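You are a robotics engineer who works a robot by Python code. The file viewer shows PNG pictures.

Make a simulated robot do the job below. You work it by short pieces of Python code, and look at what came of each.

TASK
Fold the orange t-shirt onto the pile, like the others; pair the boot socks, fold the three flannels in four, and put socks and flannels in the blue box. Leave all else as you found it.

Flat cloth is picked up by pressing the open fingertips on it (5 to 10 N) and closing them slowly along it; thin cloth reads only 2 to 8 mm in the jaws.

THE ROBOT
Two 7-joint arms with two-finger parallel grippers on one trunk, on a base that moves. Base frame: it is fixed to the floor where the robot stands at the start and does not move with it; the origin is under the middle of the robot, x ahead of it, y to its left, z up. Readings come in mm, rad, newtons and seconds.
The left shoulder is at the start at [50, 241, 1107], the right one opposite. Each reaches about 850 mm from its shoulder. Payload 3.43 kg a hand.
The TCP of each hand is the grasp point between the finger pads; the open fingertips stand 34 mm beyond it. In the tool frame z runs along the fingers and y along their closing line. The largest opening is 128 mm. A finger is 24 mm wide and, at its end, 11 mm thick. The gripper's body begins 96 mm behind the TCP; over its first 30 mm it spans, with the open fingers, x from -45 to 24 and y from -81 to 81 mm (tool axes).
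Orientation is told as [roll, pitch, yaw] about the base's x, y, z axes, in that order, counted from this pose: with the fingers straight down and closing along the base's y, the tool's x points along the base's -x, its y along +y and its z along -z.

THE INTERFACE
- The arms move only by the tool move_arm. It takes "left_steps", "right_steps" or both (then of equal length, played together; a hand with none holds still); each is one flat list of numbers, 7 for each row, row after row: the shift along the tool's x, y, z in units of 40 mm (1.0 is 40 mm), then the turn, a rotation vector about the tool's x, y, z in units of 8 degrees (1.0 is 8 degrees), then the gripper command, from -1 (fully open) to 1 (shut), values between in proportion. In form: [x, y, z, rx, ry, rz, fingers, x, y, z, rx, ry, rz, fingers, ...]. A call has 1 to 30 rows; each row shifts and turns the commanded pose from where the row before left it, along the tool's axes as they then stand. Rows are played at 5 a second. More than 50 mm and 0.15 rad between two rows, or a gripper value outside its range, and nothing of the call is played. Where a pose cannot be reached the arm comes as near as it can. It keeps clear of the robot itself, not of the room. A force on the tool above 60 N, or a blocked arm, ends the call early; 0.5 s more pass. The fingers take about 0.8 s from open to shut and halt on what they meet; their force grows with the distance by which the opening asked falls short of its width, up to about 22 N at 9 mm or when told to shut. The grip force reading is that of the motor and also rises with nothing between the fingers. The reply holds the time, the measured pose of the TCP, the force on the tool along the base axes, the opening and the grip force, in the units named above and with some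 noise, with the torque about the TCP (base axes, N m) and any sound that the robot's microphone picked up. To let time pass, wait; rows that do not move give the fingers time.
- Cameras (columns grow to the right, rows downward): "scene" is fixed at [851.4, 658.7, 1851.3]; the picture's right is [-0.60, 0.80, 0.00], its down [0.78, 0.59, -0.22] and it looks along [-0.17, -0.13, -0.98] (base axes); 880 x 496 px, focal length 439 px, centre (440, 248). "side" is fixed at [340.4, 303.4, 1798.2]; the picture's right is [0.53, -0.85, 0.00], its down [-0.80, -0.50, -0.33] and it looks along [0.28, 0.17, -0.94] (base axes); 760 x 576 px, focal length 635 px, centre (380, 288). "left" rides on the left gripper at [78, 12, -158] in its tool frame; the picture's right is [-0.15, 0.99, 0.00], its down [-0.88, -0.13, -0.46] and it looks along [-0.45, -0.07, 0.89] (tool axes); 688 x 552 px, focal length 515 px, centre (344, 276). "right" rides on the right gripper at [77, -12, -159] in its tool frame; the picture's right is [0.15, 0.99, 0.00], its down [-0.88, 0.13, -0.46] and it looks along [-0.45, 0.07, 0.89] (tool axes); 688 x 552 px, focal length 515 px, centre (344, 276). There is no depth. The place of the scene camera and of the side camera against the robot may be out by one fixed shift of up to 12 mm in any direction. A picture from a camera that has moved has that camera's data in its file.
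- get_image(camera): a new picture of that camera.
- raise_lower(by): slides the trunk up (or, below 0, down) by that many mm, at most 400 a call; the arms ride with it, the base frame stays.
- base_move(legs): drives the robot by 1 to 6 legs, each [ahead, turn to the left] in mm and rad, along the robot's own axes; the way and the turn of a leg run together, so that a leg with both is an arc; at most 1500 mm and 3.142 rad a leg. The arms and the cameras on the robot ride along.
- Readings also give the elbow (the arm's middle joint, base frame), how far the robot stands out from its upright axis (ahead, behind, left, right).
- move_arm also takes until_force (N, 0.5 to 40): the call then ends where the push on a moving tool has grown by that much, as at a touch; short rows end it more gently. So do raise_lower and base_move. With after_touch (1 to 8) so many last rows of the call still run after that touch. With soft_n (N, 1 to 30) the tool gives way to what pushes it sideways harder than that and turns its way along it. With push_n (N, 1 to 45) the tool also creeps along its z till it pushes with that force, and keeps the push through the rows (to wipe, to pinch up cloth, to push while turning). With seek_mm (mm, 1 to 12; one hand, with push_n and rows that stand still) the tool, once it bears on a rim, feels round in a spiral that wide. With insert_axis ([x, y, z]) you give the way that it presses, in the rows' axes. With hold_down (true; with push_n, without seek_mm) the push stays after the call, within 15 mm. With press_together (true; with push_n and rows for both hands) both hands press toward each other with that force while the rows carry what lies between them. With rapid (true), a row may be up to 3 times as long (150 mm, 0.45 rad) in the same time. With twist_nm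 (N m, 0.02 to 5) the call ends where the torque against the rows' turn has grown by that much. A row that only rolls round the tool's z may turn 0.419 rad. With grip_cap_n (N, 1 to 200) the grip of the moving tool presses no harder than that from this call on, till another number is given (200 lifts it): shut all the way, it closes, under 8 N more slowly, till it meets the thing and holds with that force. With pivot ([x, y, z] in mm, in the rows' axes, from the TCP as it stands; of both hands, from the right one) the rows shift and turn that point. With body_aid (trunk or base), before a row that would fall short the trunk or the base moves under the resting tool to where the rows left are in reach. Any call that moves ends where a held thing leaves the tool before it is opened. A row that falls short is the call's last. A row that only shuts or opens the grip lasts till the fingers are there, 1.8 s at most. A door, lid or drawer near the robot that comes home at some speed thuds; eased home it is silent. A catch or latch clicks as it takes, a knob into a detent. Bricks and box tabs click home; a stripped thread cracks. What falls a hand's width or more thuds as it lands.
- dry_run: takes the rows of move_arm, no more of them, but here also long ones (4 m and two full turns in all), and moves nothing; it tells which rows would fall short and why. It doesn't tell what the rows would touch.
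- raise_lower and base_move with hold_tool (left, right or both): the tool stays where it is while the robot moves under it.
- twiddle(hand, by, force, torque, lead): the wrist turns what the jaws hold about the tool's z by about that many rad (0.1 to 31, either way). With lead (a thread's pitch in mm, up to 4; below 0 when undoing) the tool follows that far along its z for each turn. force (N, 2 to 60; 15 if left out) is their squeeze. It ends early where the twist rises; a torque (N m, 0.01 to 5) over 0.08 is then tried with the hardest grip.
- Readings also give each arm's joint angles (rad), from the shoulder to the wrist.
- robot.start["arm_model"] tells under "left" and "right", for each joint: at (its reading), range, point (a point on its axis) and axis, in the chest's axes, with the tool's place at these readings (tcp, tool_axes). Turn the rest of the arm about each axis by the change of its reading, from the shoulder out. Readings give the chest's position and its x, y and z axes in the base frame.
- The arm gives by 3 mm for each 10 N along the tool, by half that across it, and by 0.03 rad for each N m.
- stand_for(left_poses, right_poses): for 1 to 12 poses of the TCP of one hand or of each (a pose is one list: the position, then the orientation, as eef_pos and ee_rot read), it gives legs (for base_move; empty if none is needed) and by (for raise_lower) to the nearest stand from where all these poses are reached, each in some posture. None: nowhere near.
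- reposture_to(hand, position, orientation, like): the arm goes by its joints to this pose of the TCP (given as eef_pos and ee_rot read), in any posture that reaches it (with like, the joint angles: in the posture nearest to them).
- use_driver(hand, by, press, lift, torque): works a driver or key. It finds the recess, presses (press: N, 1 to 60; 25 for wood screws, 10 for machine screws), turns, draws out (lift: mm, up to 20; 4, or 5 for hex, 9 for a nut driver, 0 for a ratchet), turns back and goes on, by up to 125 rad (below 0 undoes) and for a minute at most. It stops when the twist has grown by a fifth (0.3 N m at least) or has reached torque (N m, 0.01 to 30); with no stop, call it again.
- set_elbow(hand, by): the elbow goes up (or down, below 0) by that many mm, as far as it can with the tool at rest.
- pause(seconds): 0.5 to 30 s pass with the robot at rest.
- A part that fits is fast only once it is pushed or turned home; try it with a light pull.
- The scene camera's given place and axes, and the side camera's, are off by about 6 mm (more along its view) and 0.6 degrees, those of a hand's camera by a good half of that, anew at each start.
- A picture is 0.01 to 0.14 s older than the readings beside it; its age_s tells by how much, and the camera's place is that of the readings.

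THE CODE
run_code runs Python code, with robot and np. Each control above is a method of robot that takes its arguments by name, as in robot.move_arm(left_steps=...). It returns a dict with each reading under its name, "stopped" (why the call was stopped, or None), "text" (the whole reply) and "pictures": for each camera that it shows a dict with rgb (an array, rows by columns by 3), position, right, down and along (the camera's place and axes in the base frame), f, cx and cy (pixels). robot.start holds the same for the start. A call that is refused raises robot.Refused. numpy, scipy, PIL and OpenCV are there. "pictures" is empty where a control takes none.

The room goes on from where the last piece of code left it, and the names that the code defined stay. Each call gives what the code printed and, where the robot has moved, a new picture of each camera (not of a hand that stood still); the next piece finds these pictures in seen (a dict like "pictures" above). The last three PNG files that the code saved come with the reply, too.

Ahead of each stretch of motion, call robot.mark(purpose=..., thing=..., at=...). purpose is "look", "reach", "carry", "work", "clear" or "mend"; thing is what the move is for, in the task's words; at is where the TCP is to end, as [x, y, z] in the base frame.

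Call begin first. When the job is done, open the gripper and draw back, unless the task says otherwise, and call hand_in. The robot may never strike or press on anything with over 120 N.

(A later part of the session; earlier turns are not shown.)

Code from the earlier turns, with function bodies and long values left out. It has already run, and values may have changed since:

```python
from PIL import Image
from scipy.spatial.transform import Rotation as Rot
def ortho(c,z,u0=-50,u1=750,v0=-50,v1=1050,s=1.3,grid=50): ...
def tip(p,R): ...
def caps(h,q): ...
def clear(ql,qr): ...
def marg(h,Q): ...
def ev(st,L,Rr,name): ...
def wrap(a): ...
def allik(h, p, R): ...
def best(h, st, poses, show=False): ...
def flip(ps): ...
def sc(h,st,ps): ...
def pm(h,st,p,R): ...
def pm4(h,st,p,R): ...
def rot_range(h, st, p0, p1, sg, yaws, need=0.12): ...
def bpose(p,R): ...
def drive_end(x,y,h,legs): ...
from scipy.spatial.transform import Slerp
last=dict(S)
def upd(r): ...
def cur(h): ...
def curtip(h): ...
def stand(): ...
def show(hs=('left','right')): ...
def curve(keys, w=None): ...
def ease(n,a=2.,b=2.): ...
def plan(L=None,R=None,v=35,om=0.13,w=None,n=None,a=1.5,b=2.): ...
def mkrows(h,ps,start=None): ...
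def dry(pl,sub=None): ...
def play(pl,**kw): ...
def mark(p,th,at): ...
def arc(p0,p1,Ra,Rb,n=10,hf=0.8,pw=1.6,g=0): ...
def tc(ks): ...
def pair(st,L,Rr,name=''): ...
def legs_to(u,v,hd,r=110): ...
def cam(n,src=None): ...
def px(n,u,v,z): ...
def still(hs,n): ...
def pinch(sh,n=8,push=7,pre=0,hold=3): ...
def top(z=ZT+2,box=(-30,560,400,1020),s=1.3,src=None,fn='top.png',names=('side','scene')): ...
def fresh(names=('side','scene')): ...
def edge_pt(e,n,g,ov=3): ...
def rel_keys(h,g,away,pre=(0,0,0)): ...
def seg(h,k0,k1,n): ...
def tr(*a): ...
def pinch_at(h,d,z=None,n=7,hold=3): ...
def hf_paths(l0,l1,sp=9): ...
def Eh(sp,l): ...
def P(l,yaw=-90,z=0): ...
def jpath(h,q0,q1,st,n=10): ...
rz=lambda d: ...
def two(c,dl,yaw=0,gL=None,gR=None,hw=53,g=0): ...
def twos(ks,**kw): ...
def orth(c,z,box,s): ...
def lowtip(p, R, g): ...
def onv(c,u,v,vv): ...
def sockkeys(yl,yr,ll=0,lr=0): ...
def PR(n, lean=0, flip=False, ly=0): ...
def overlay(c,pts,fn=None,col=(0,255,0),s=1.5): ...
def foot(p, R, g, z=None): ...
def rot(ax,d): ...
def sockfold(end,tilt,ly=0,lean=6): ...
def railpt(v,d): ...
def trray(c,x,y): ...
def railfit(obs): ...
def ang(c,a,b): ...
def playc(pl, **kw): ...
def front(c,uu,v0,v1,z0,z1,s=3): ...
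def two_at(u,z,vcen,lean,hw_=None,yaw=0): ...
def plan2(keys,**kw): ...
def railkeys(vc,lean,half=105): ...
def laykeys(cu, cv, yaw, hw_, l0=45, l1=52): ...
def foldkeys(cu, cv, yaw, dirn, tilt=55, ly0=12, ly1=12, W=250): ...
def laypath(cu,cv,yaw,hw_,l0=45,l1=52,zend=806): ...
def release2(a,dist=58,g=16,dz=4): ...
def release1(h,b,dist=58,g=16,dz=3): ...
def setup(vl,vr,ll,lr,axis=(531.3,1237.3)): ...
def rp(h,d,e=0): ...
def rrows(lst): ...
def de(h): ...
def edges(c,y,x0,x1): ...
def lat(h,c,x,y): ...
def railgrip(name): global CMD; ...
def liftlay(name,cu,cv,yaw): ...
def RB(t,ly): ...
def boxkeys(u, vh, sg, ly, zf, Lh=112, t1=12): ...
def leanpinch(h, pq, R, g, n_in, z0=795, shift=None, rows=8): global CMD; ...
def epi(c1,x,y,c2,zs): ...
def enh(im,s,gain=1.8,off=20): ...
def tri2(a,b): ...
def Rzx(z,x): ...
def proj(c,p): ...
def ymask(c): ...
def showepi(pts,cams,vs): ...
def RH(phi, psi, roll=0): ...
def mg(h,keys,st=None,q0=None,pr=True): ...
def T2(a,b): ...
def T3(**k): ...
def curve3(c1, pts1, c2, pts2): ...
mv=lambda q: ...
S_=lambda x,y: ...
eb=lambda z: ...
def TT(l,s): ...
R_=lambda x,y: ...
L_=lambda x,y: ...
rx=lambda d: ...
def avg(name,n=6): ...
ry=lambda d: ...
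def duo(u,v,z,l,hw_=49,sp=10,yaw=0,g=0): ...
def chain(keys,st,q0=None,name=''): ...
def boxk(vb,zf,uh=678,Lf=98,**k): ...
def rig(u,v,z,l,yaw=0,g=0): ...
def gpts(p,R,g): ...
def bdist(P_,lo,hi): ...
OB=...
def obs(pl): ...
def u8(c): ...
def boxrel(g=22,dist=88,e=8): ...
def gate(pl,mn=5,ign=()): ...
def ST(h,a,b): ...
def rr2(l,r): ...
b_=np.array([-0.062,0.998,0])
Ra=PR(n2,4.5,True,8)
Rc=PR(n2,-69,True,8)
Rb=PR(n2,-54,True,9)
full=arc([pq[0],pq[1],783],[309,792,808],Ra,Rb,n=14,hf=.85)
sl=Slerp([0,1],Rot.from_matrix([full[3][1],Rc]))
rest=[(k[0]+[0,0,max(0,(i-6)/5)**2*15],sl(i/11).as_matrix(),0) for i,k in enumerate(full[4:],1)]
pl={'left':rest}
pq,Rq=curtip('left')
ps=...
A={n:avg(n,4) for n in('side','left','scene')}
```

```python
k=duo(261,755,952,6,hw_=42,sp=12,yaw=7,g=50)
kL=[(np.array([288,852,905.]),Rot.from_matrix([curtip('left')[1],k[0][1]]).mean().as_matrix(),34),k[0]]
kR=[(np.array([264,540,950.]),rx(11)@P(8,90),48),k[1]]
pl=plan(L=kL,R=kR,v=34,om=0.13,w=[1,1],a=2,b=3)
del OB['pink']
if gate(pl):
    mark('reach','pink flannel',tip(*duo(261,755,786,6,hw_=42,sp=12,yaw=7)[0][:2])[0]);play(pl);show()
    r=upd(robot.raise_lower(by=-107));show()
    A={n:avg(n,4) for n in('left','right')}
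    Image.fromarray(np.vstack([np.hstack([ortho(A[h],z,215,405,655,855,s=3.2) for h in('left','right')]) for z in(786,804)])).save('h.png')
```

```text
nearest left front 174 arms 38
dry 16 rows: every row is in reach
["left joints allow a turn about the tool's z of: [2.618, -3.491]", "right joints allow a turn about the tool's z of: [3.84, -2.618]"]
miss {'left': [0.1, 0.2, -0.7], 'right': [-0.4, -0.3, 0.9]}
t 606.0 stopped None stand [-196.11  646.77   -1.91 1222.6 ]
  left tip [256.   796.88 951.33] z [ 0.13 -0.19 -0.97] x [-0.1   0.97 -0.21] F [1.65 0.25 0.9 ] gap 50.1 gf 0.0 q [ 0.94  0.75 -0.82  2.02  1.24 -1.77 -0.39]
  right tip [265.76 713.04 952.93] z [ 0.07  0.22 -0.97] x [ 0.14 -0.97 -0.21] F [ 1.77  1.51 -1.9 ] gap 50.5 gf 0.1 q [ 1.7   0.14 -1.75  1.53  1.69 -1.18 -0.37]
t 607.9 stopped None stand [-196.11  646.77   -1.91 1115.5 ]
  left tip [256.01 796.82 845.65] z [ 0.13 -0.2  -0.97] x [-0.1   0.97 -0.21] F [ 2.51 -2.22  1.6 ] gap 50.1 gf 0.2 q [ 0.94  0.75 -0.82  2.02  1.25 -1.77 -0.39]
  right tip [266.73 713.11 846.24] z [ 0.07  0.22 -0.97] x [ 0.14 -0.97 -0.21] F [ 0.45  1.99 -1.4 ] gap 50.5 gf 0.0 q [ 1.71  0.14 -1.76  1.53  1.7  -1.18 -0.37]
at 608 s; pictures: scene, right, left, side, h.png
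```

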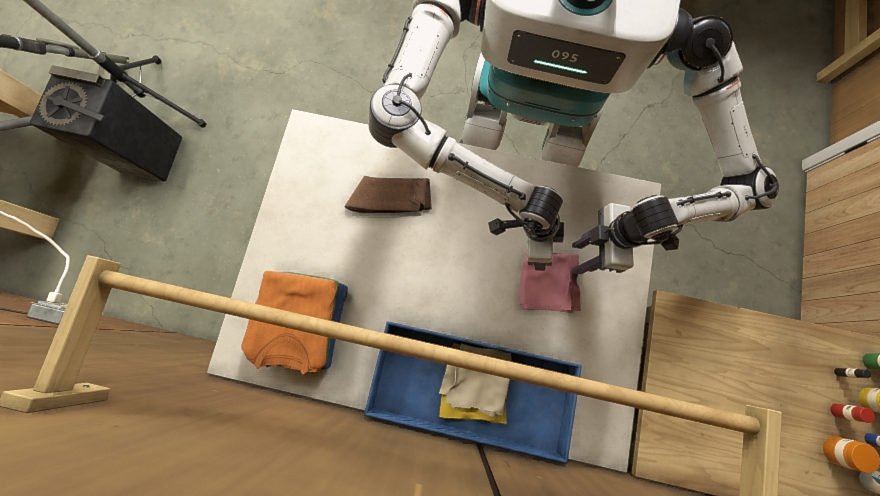

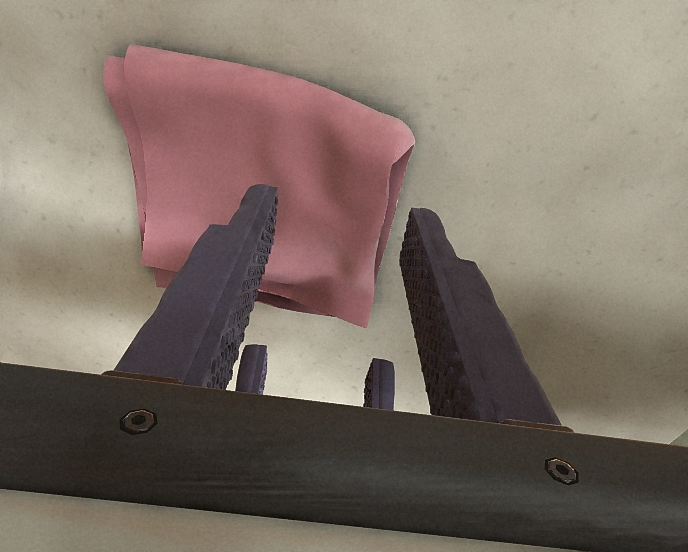

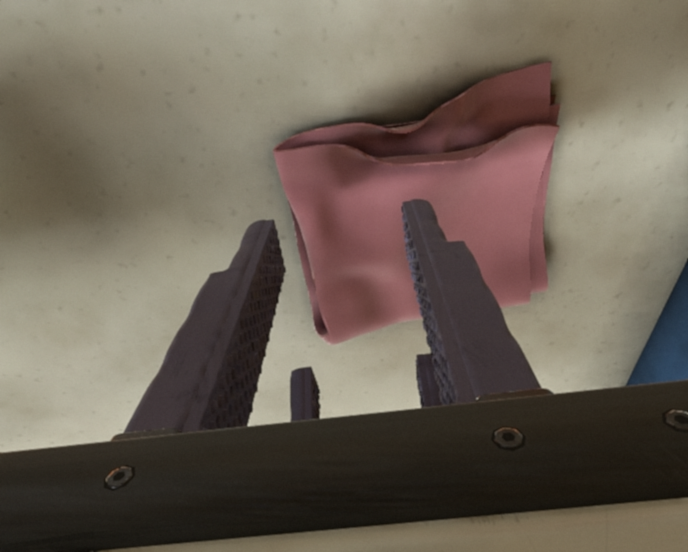

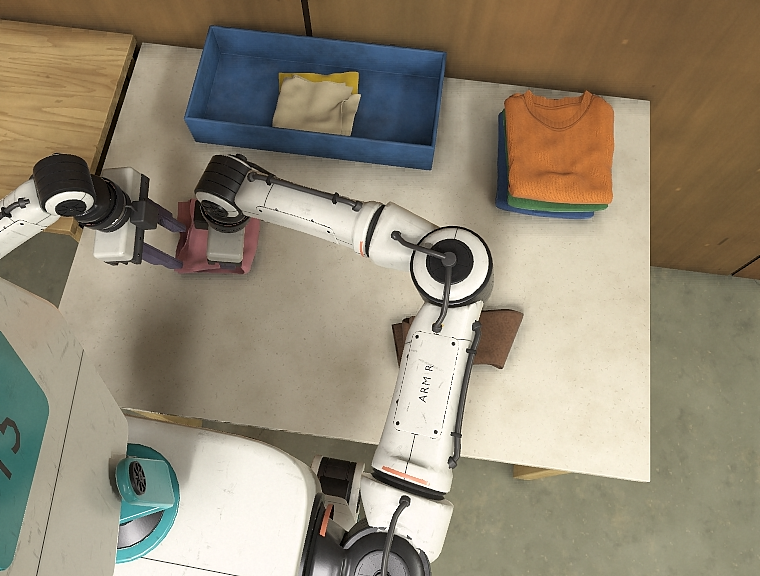

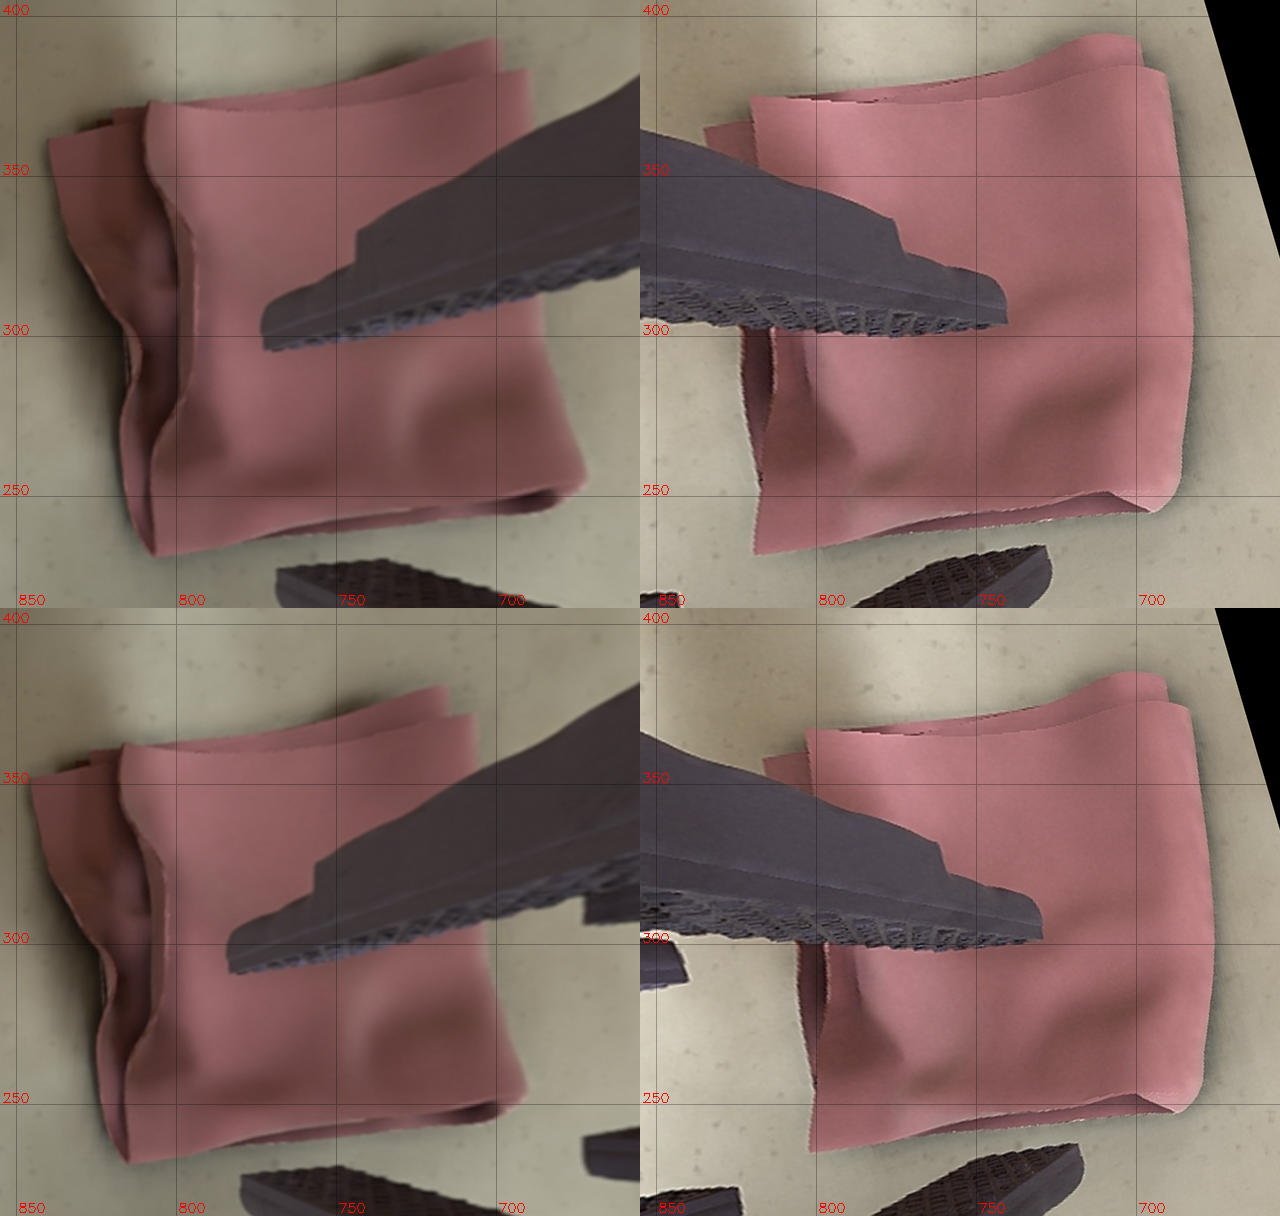

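```python
k=duo(259,747,788.8,6,hw_=40.5,sp=12.5,yaw=7.8,g=50)
pl=plan(L=[k[0]],R=[k[1]],v=14,a=1.5,b=2.5)
if gate(pl):
    play(pl)
    mark('carry','pink flannel',tip(*duo(560,630,855,42)[0][:2])[0])
    dd=rz(7.8)@np.array([22,0,0.])
    pinch({'left':dd,'right':dd},n=9,push=7.5,pre=2,hold=5)
    H0={h:curtip(h) for h in('left','right')};c0=(H0['left'][0]+H0['right'][0])/2;L0,Y0=6,7.8
    if min(last['left_finger_gap'],last['right_finger_gap'])>3.2:
        pl=plan2([rig(c0[0]+3,c0[1],800,8,7.8),rig(c0[0]+24,c0[1],850,17,6)],v=14,a=2,b=2)
        play(pl);show()
    A={n:avg(n,5) for n in('left','right')}
    Image.fromarray(np.hstack([enh(A['left']['rgb'][40:340,260:520],3.2,1.7,15),enh(A['right']['rgb'][40:340,170:430],3.2,1.4,20)])).save('l.png')
```

```text
nearest right front 164 arms 35
dry 6 rows: every row is in reach
["left joints allow a turn about the tool's z of: [2.618, -3.665]", "right joints allow a turn about the tool's z of: [3.316, -2.618]"]
miss {'left': [0.1, 0.5, -1.4], 'right': [-0.2, -0.1, -0.5]}
["left joints allow a turn about the tool's z of: [2.618, -3.665]", "right joints allow a turn about the tool's z of: [3.491, -2.443]"]
miss {'left': [-0.1, -1.6, -1.8], 'right': [0.3, 2.9, -3.0]}
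t 613.0 stopped None stand [-196.11  646.77   -1.91 1115.6 ]
  left tip [275.37 788.95 785.6 ] z [ 0.14 -0.2  -0.97] x [-0.11  0.97 -0.21] F [-0.5   0.11  7.6 ] gap 8.1 gf 4.5 q [ 0.86  0.72 -0.89  1.92  1.12 -1.63 -0.47]
  right tip [286.4  712.62 785.29] z [ 0.08  0.23 -0.97] x [ 0.16 -0.96 -0.21] F [-3.15  1.52  8.6 ] gap 7.7 gf 5.4 q [ 1.58  0.11 -1.8   1.41  1.61 -1.1  -0.46]
["left joints allow a turn about the tool's z of: [2.618, -3.665]", "right joints allow a turn about the tool's z of: [3.316, -2.618]"]
miss {'left': [0.5, 0.4, -3.1], 'right': [0.3, -1.2, -5.3]}
t 615.1 stopped None stand [-196.11  646.77   -1.91 1115.6 ]
  left tip [301.   789.48 847.05] z [ 0.31 -0.18 -0.93] x [-0.04  0.98 -0.2 ] F [ 1.13 -1.38 -0.8 ] gap 3.9 gf 21.8 q [ 0.95  0.74 -0.86  2.03  1.06 -1.67 -0.45]
  right tip [309.57 711.25 844.61] z [ 0.26  0.24 -0.94] x [ 0.17 -0.96 -0.2 ] F [ 2.33  1.04 -1.2 ] gap 3.5 gf 21.5 q [ 1.71  0.17 -1.79  1.57  1.48 -1.08 -0.29]
at 615 s; pictures: scene, right, left, side, l.png
```

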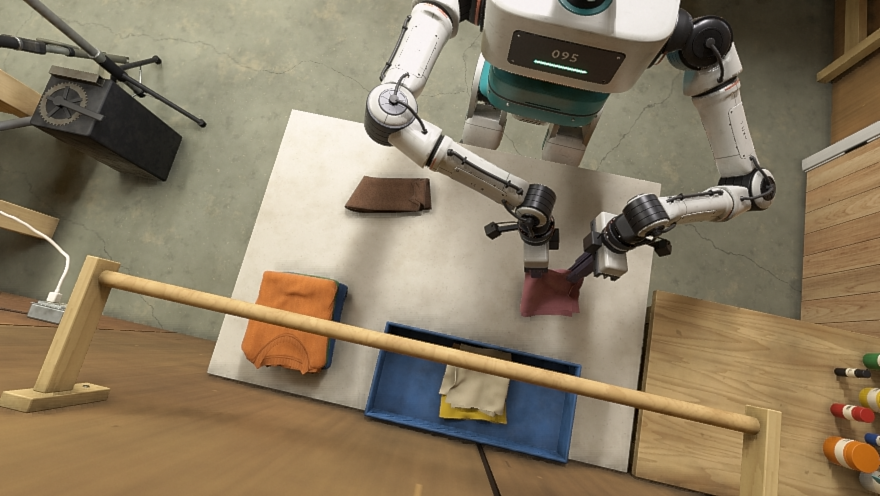

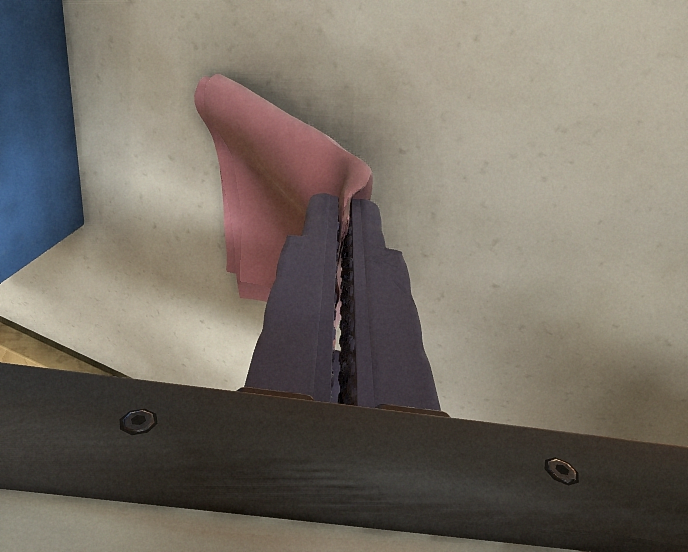

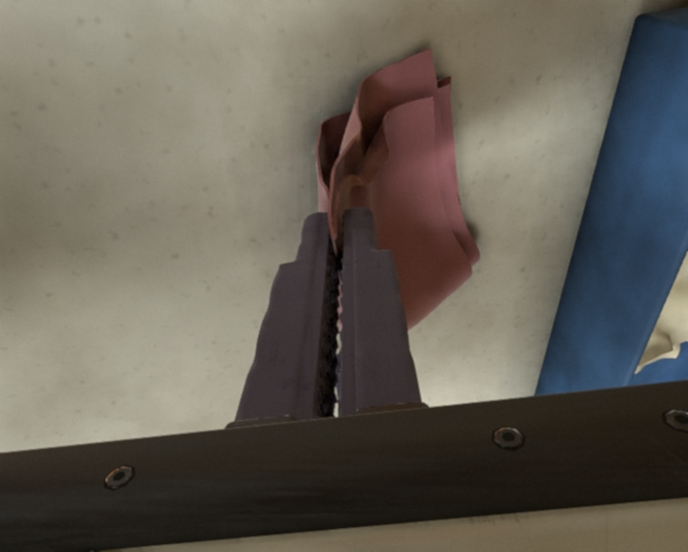

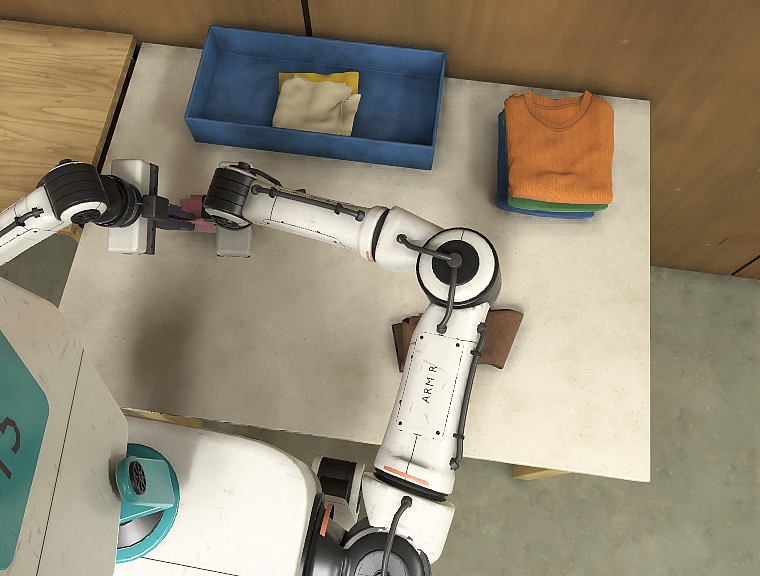

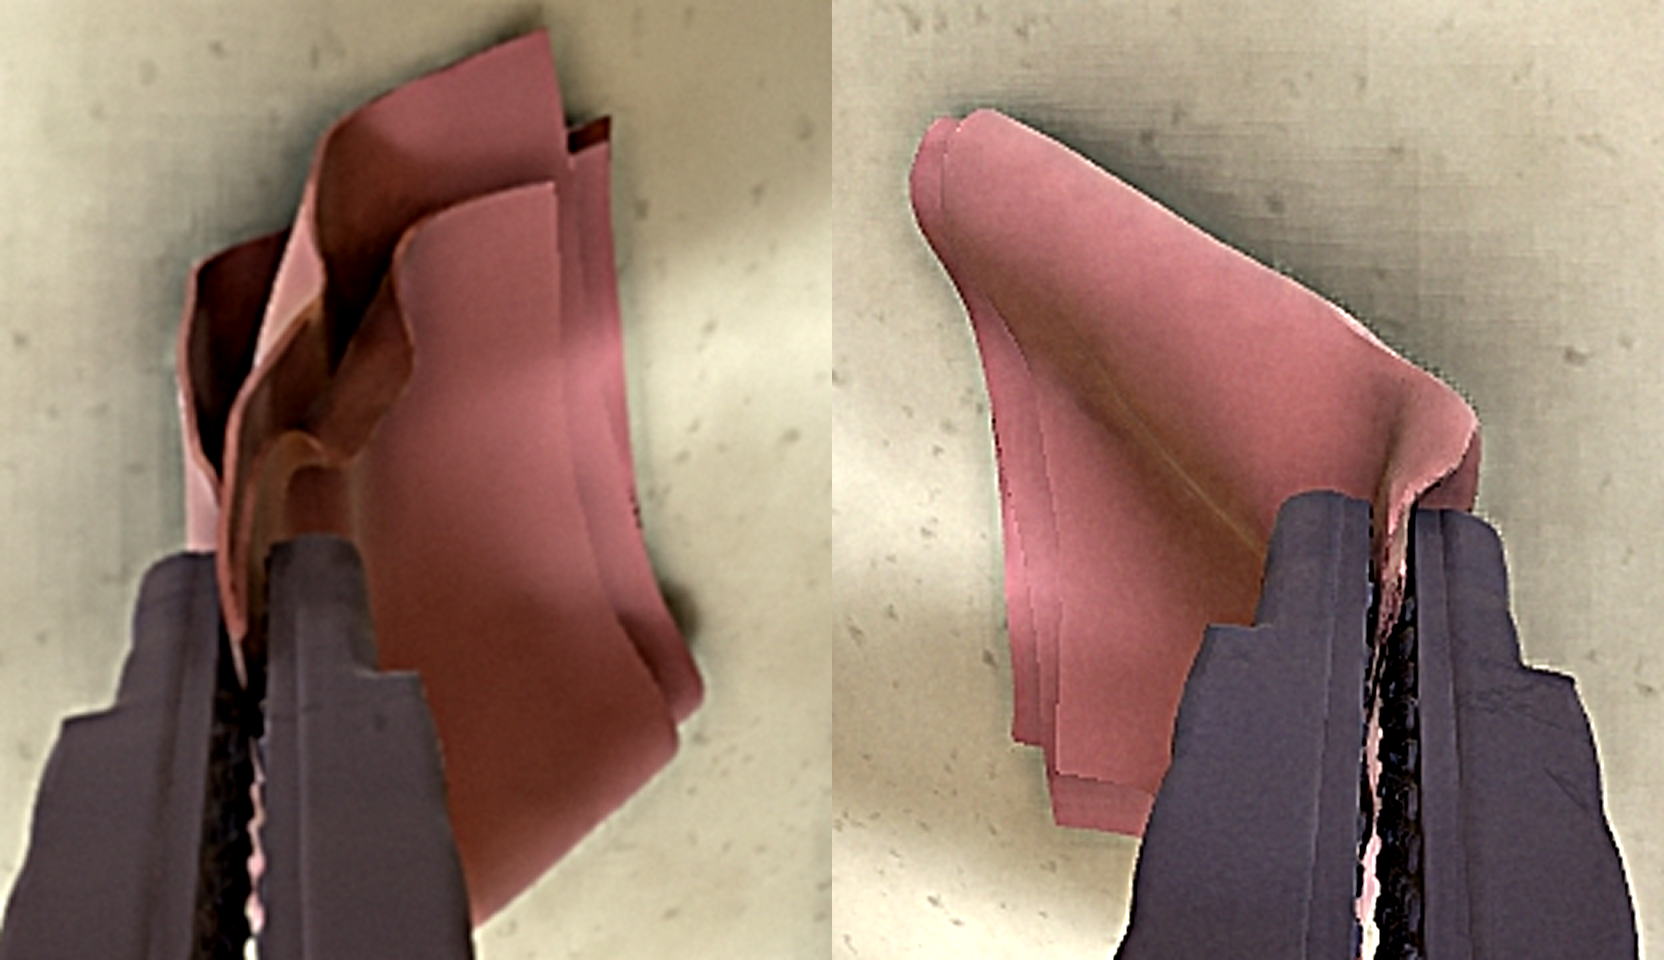

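```python
K1=[rig(358,735,918,27,4),rig(418,690,982,38,1),rig(474,640,1004,46,0)]
pl=plan2(K1,v=20,om=.08,a=2,b=3)
if gate(pl): play(pl);show()
A={n:avg(n,4) for n in('left','right','side','scene')}
Image.fromarray(np.hstack([enh(A['left']['rgb'][60:380,140:420],3,1.6,15),enh(A['right']['rgb'][60:380,270:550],3,1.3,25)])).save('l.png')
```

```text
nearest right rail 109 arms 30
dry 17 rows: every row is in reach
["left joints allow a turn about the tool's z of: [2.618, -3.316]", "right joints allow a turn about the tool's z of: [4.189, -2.793]"]
miss {'left': [-0.1, 0.5, 0.0], 'right': [-0.7, 0.0, 0.6]}
t 619.1 stopped None stand [-196.11  646.77   -1.91 1115.4 ]
  left tip [ 473.63  679.01 1003.96] z [ 0.71 -0.21 -0.67] x [ 0.15  0.98 -0.15] F [ 3.51  0.51 -1.3 ] gap 3.9 gf 21.9 q [ 1.29  0.36 -0.96  1.62  0.71 -1.47 -0.64]
  right tip [ 473.58  601.45 1004.65] z [ 0.71  0.21 -0.68] x [ 0.16 -0.98 -0.14] F [ 1.65  2.22 -1.4 ] gap 3.4 gf 22.1 q [ 1.9   0.41 -1.79  1.57  1.18 -0.96 -0.34]
at 619 s; pictures: scene, right, left, side, l.png
```

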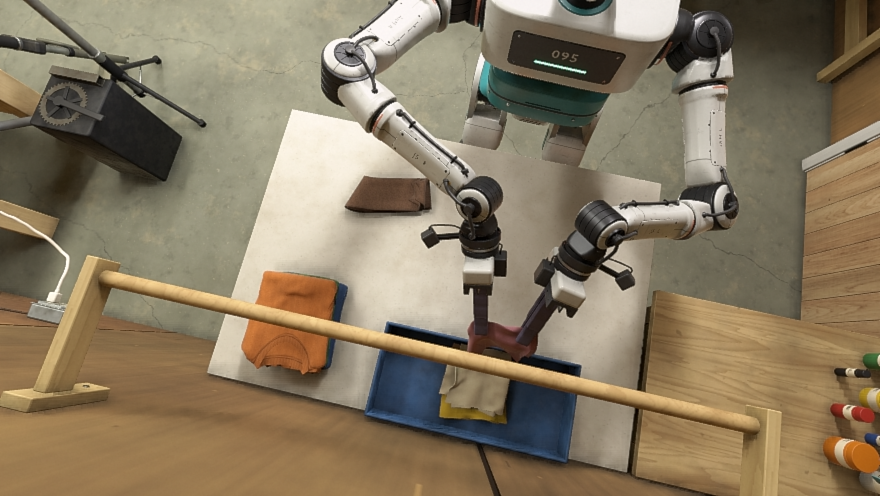

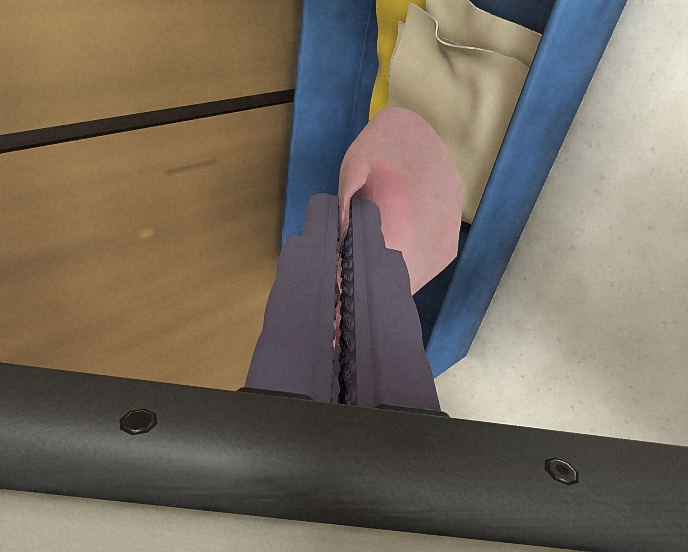

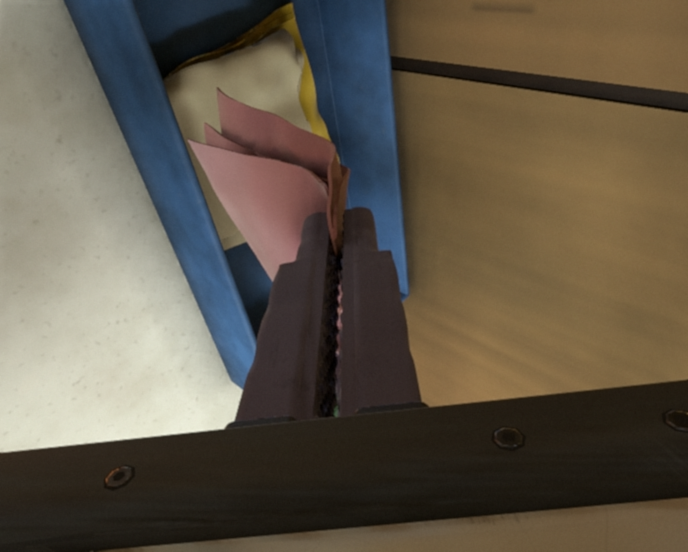

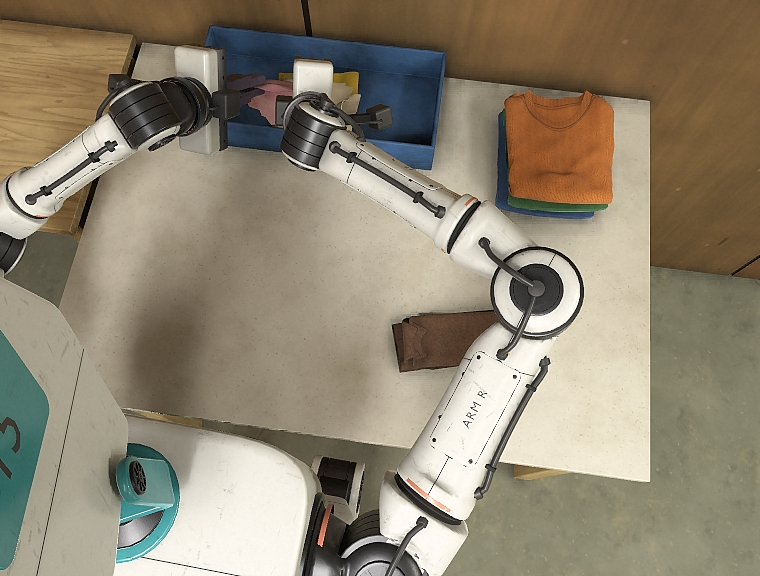

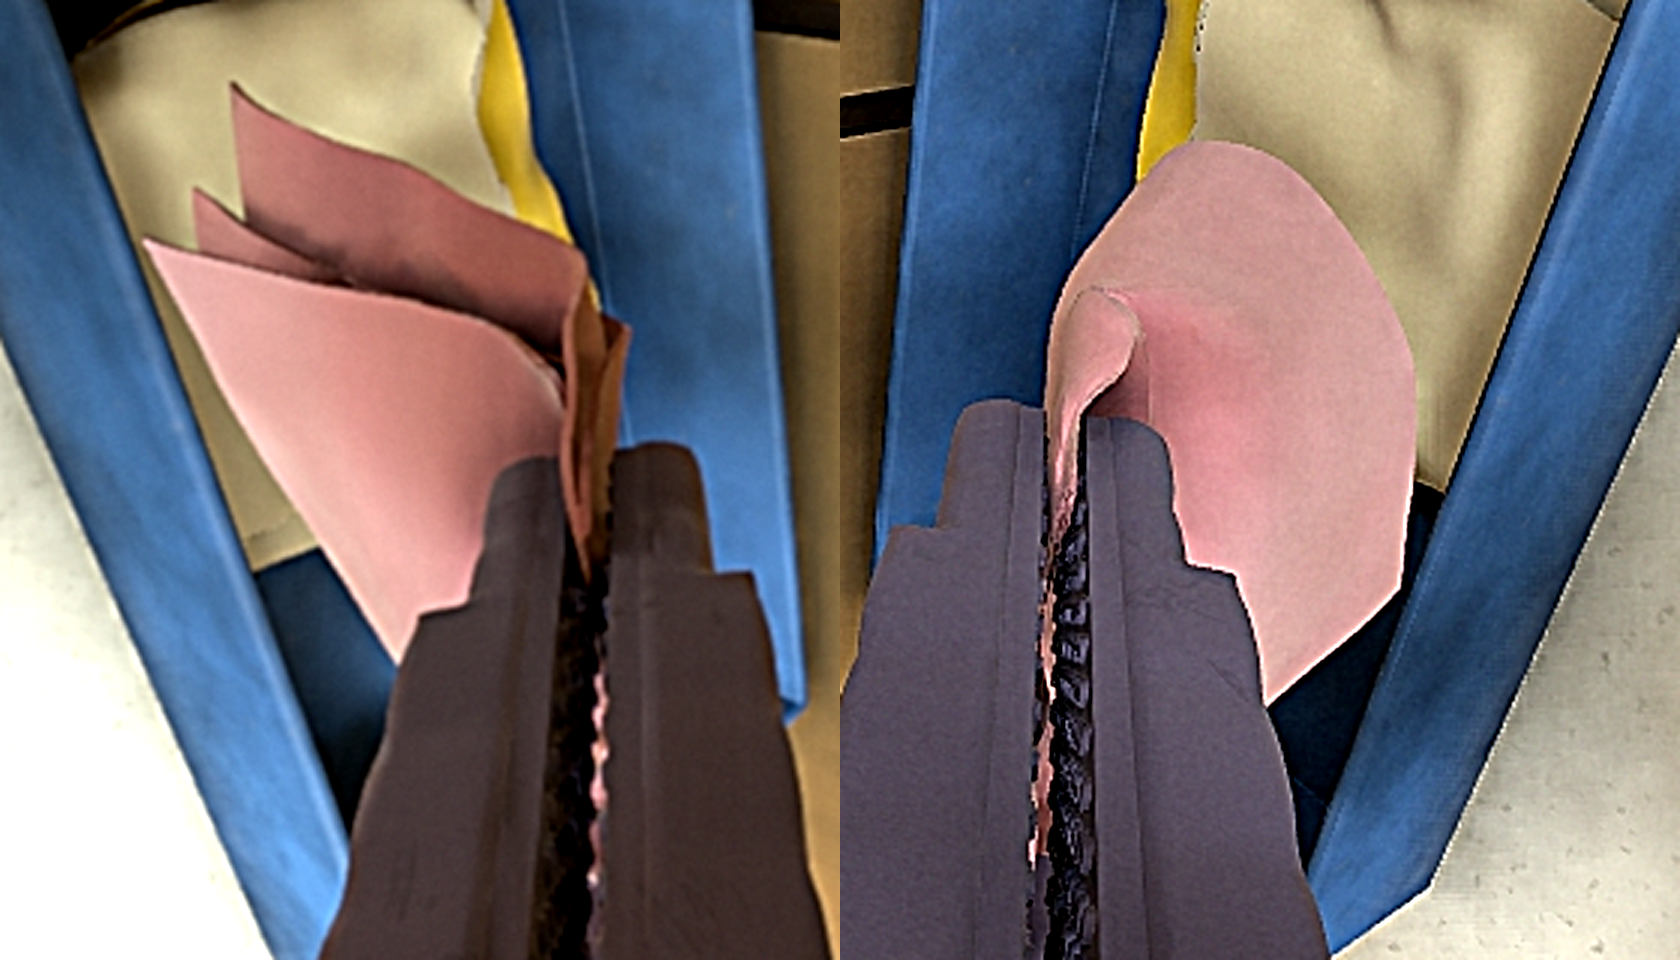

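```python
print('bottom corner',end=' ');T3(left=(187.5,139),right=(457,256))
o=curve3(A['right'],[(461,190),(450,150),(430,122),(400,107)],A['left'],[(187.5,139),(210,185),(240,232),(272,280),(300,310)])
print([onv(A['left'],218,87,vv).round() for vv in(705,715,725)])
print('cream top far-right corner',end=' ');T3(right=(409,3),scene=(445.5,401))
print('cream flap corner',end=' ');T3(side=(361-4,95+2.5),scene=(440.5,392))
top(z=812,box=(480,720,500,780),s=3,src=A)
```

```text
bottom corner [492.7 682.8 867.1] [0.3, 0.3]
[493.3 625.4 889.8] [0.0, 0.0]
[492.2 594.1 915.5] [0.0, 0.0]
[496.3 578.7 929.8] [2.0, 2.0]
[503.8 576.1 932.8] [9.9, 9.9]
[array([517., 705., 875.]), array([499., 715., 903.]), array([482., 725., 931.])]
cream top far-right corner [640.1 564.1 795.8] [1.8, 1.8]
cream flap corner [623.4 549.6 794.9] [2.7, 2.7]
at 619 s; pictures: top.png
```

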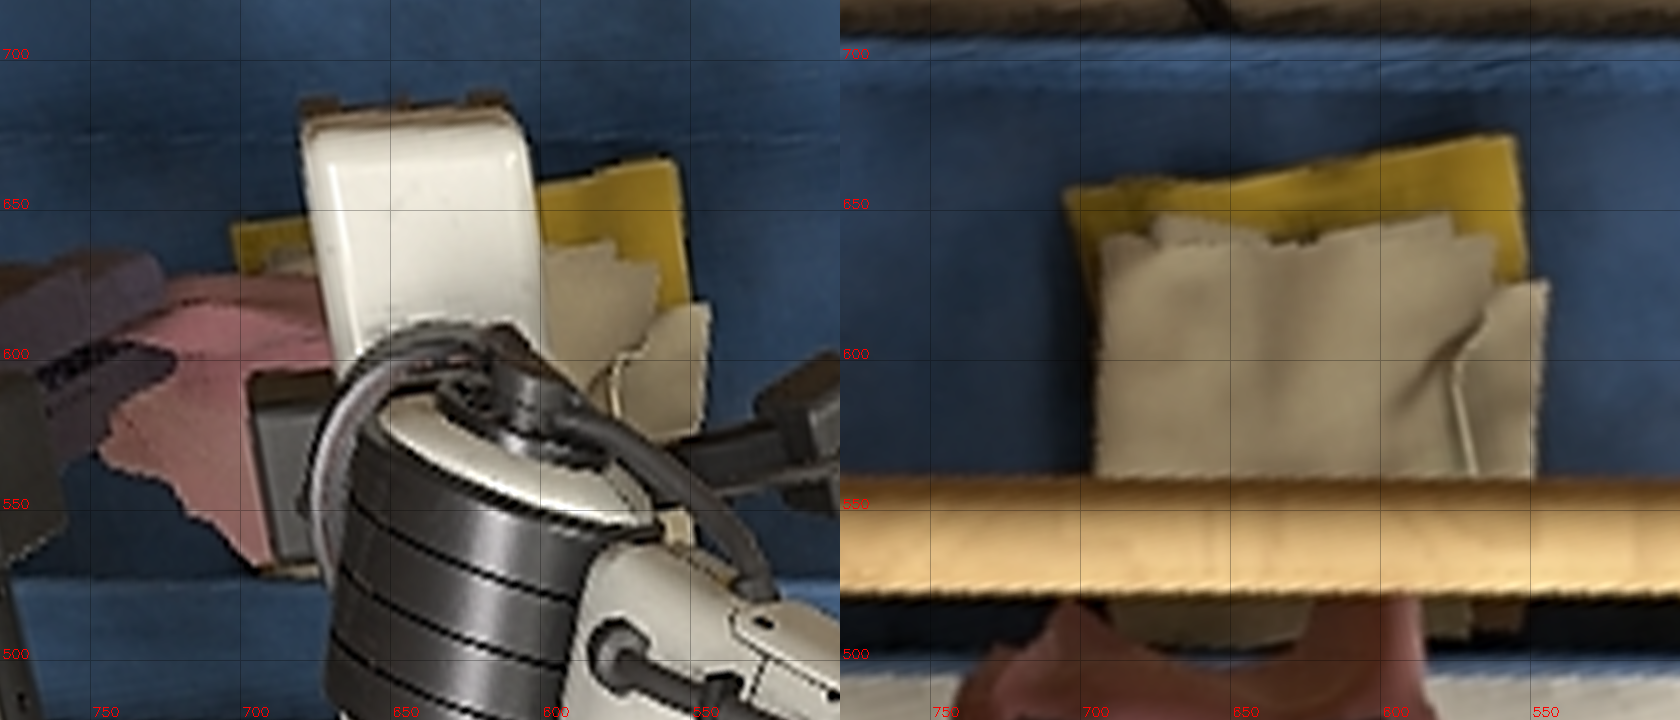

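```python
vb=622
K2=[rig(530,632,1006,50),rig(600,vb,982,55),rig(654,vb,960,57),rig(648,vb,940,55),rig(624,vb,908,50),rig(589,vb,875,44),rig(552,vb,850,36)]
pl=plan2(K2,v=18,om=.09,w=[56,74,62,40,44,50,48],a=2,b=2)
if gate(pl,mn=7): play(pl);show()
A={n:avg(n,5) for n in('left','right','side','scene')}
Image.fromarray(np.hstack([enh(A['left']['rgb'][20:350,230:520],3,1.6,15),enh(A['right']['rgb'][20:350,170:460],3,1.3,20)])).save('l.png')
Image.fromarray(np.hstack([enh(A['side']['rgb'][50:140,260:360],8,1.5,10),enh(A['scene']['rgb'][355:445,420:520],8,1.6,10)])).save('s.png')
```

```text
nearest left front 14 arms 31
dry 27 rows: every row is in reach
["left joints allow a turn about the tool's z of: [2.269, -4.189]", "right joints allow a turn about the tool's z of: [3.84, -2.094]"]
miss {'left': [0.2, -0.0, -0.4], 'right': [0.0, 0.0, -0.1]}
t 625.0 stopped None stand [-196.11  646.77   -1.91 1115.6 ]
  left tip [551.86 660.52 849.61] z [ 0.58 -0.22 -0.78] x [ 0.13  0.98 -0.18] F [ 3.19 -1.43  0.2 ] gap 3.9 gf 21.6 q [ 1.21  0.14 -1.02  0.98  0.74 -1.12 -0.89]
  right tip [552.36 583.45 849.93] z [ 0.58  0.22 -0.78] x [ 0.13 -0.98 -0.18] F [ 3.44  2.29 -1.  ] gap 3.4 gf 22.0 q [ 1.56  0.21 -1.77  0.94  1.39 -0.78 -0.81]
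at 625 s; pictures: scene, right, left, side, l.png, s.png
```

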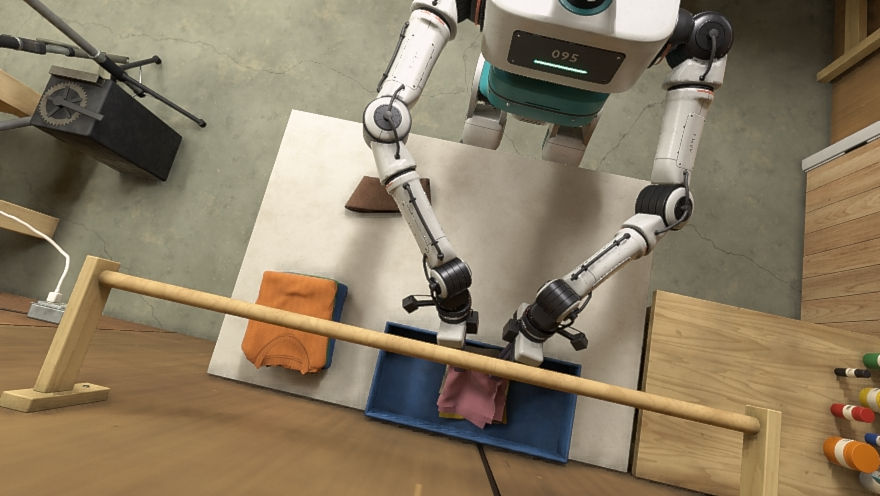

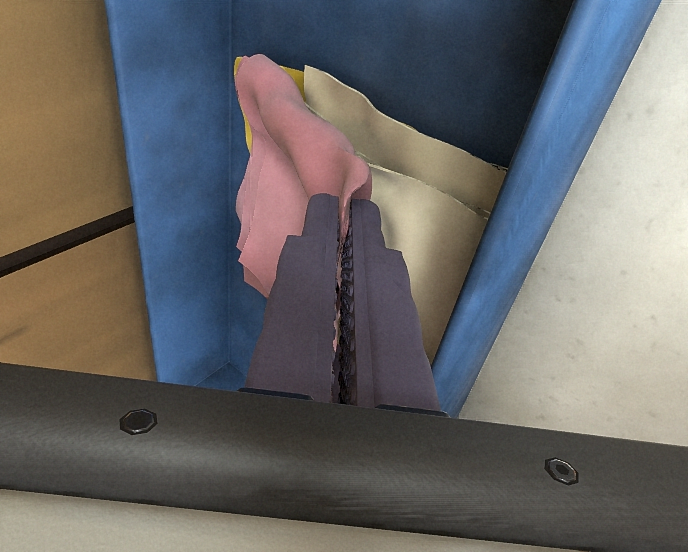

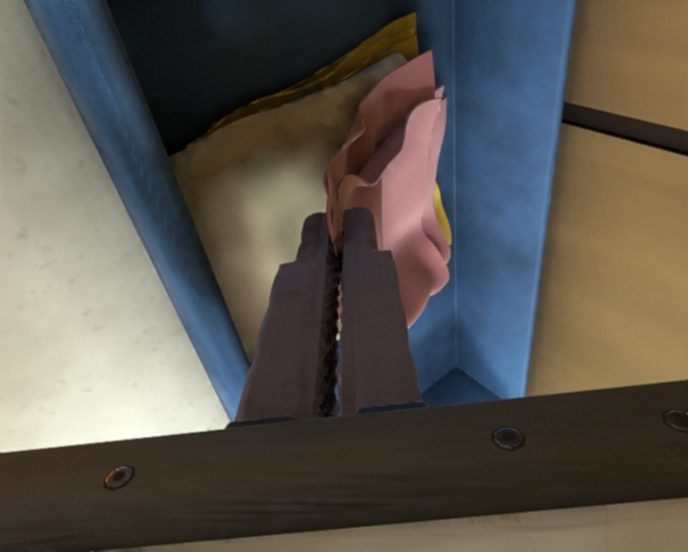

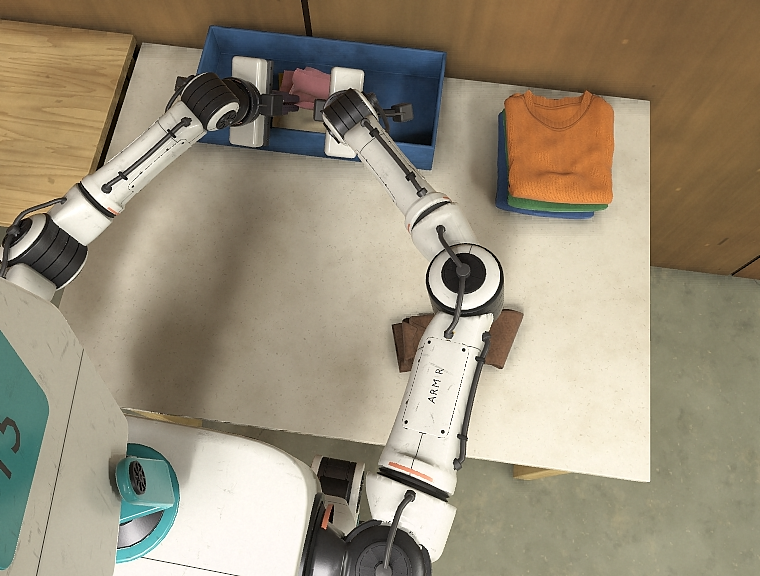

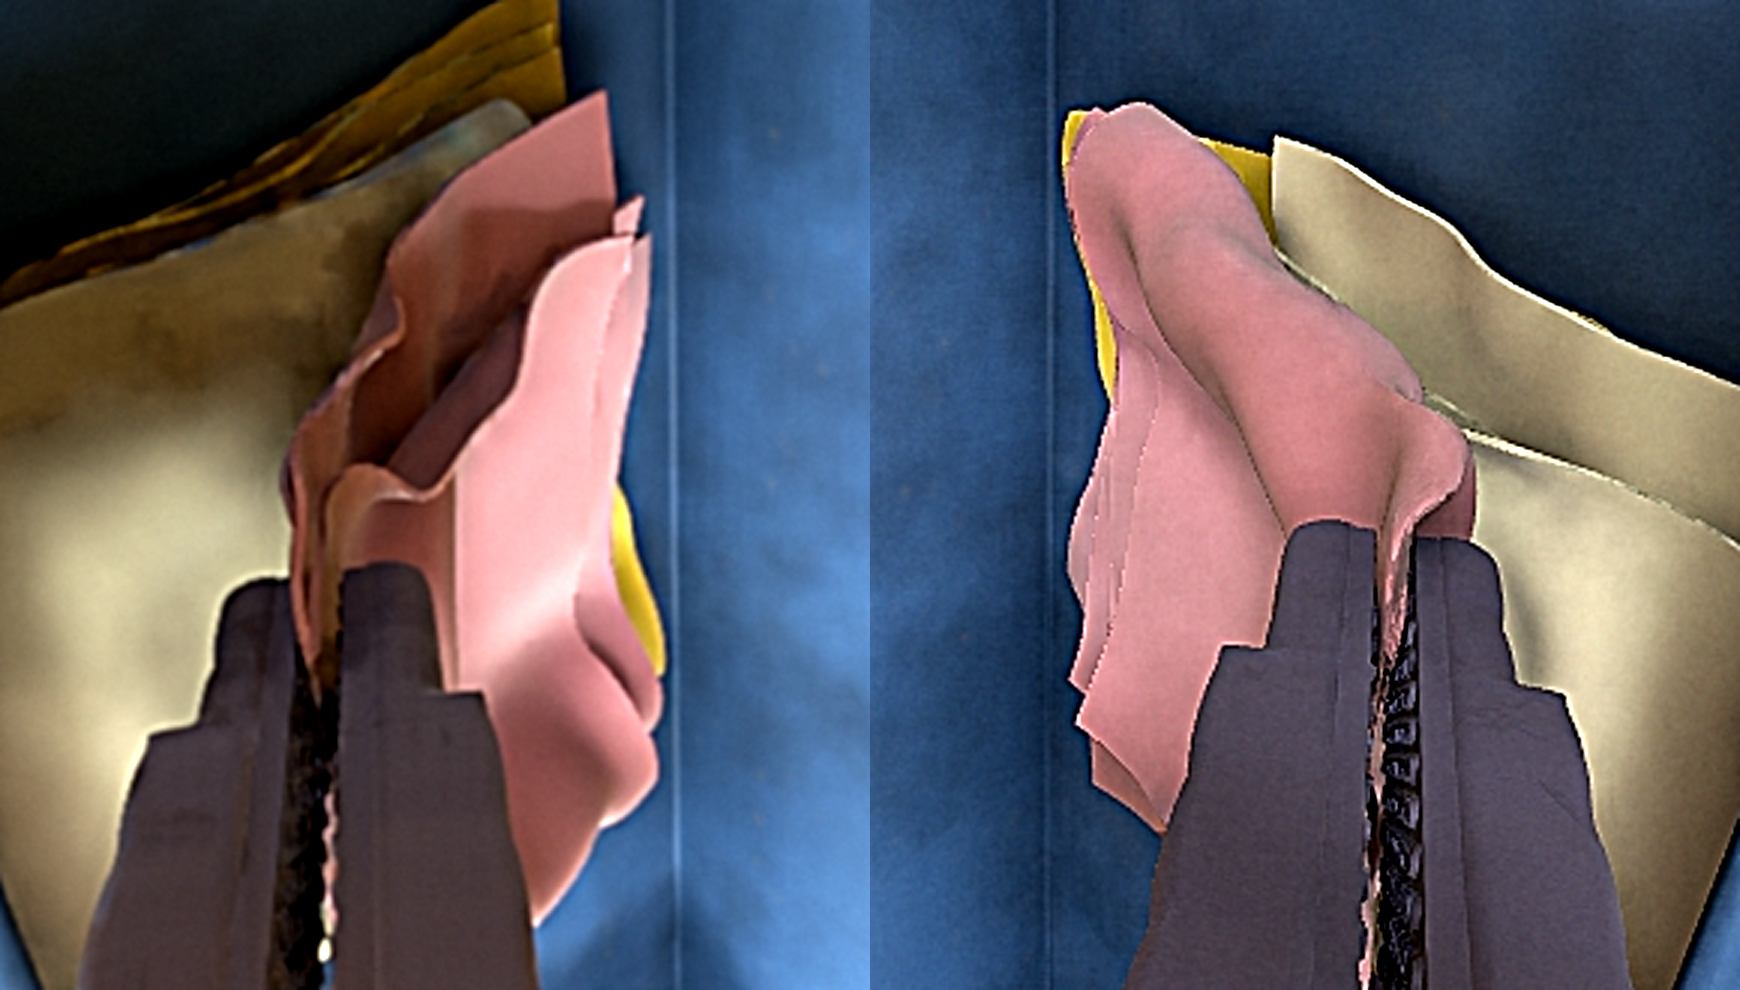

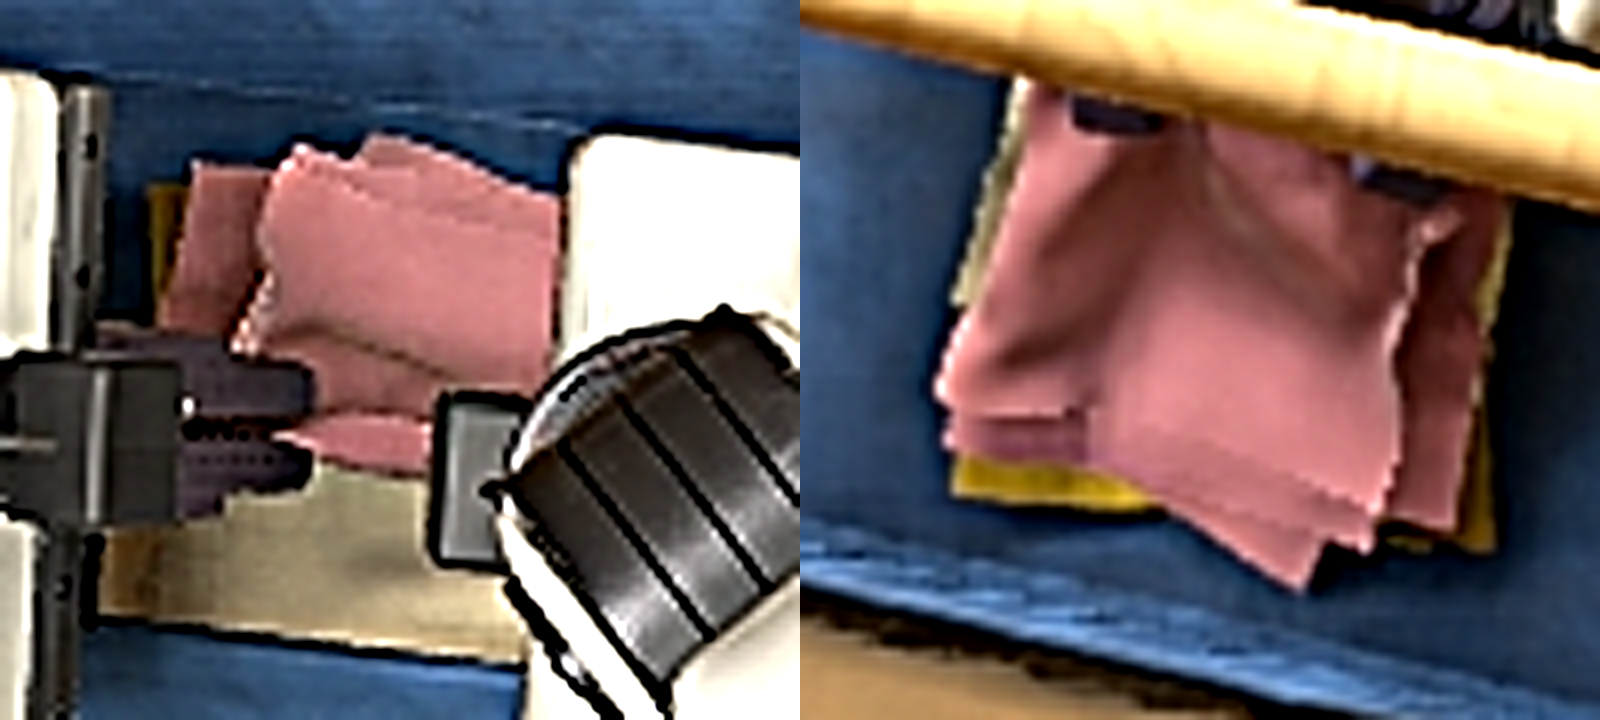

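```python
pl=boxrel(20,80,3)
if gate(pl,mn=5):
    mark('clear','pink flannel',tip(*pl['left'][-1][:2])[0]);play(pl);show()
A={n:avg(n,5) for n in('left','right','side','scene')}
Image.fromarray(np.hstack([enh(A['left']['rgb'][0:330,200:510],3,1.5,15),enh(A['right']['rgb'][0:330,190:500],3,1.3,20)])).save('l.png')
```

```text
nearest left front 11 arms 31
dry 12 rows: every row is in reach
["left joints allow a turn about the tool's z of: [2.443, -3.665]", "right joints allow a turn about the tool's z of: [3.665, -2.269]"]
miss {'left': [0.9, -0.4, -0.1], 'right': [1.1, -0.5, 0.1]}
t 628.3 stopped None stand [-196.11  646.77   -1.91 1116.2 ]
  left tip [507.43 660.16 915.51] z [ 0.58 -0.22 -0.78] x [ 0.13  0.98 -0.18] F [ 2.04 -0.59 -1.  ] gap 19.9 gf 0.0 q [ 1.25  0.23 -0.99  1.28  0.76 -1.35 -0.76]
  right tip [508.11 583.01 916.03] z [ 0.58  0.22 -0.78] x [ 0.13 -0.98 -0.18] F [ 3.31  3.23 -0.2 ] gap 20.4 gf 0.0 q [ 1.72  0.34 -1.78  1.26  1.36 -0.89 -0.62]
at 628 s; pictures: scene, right, left, side, l.png
```

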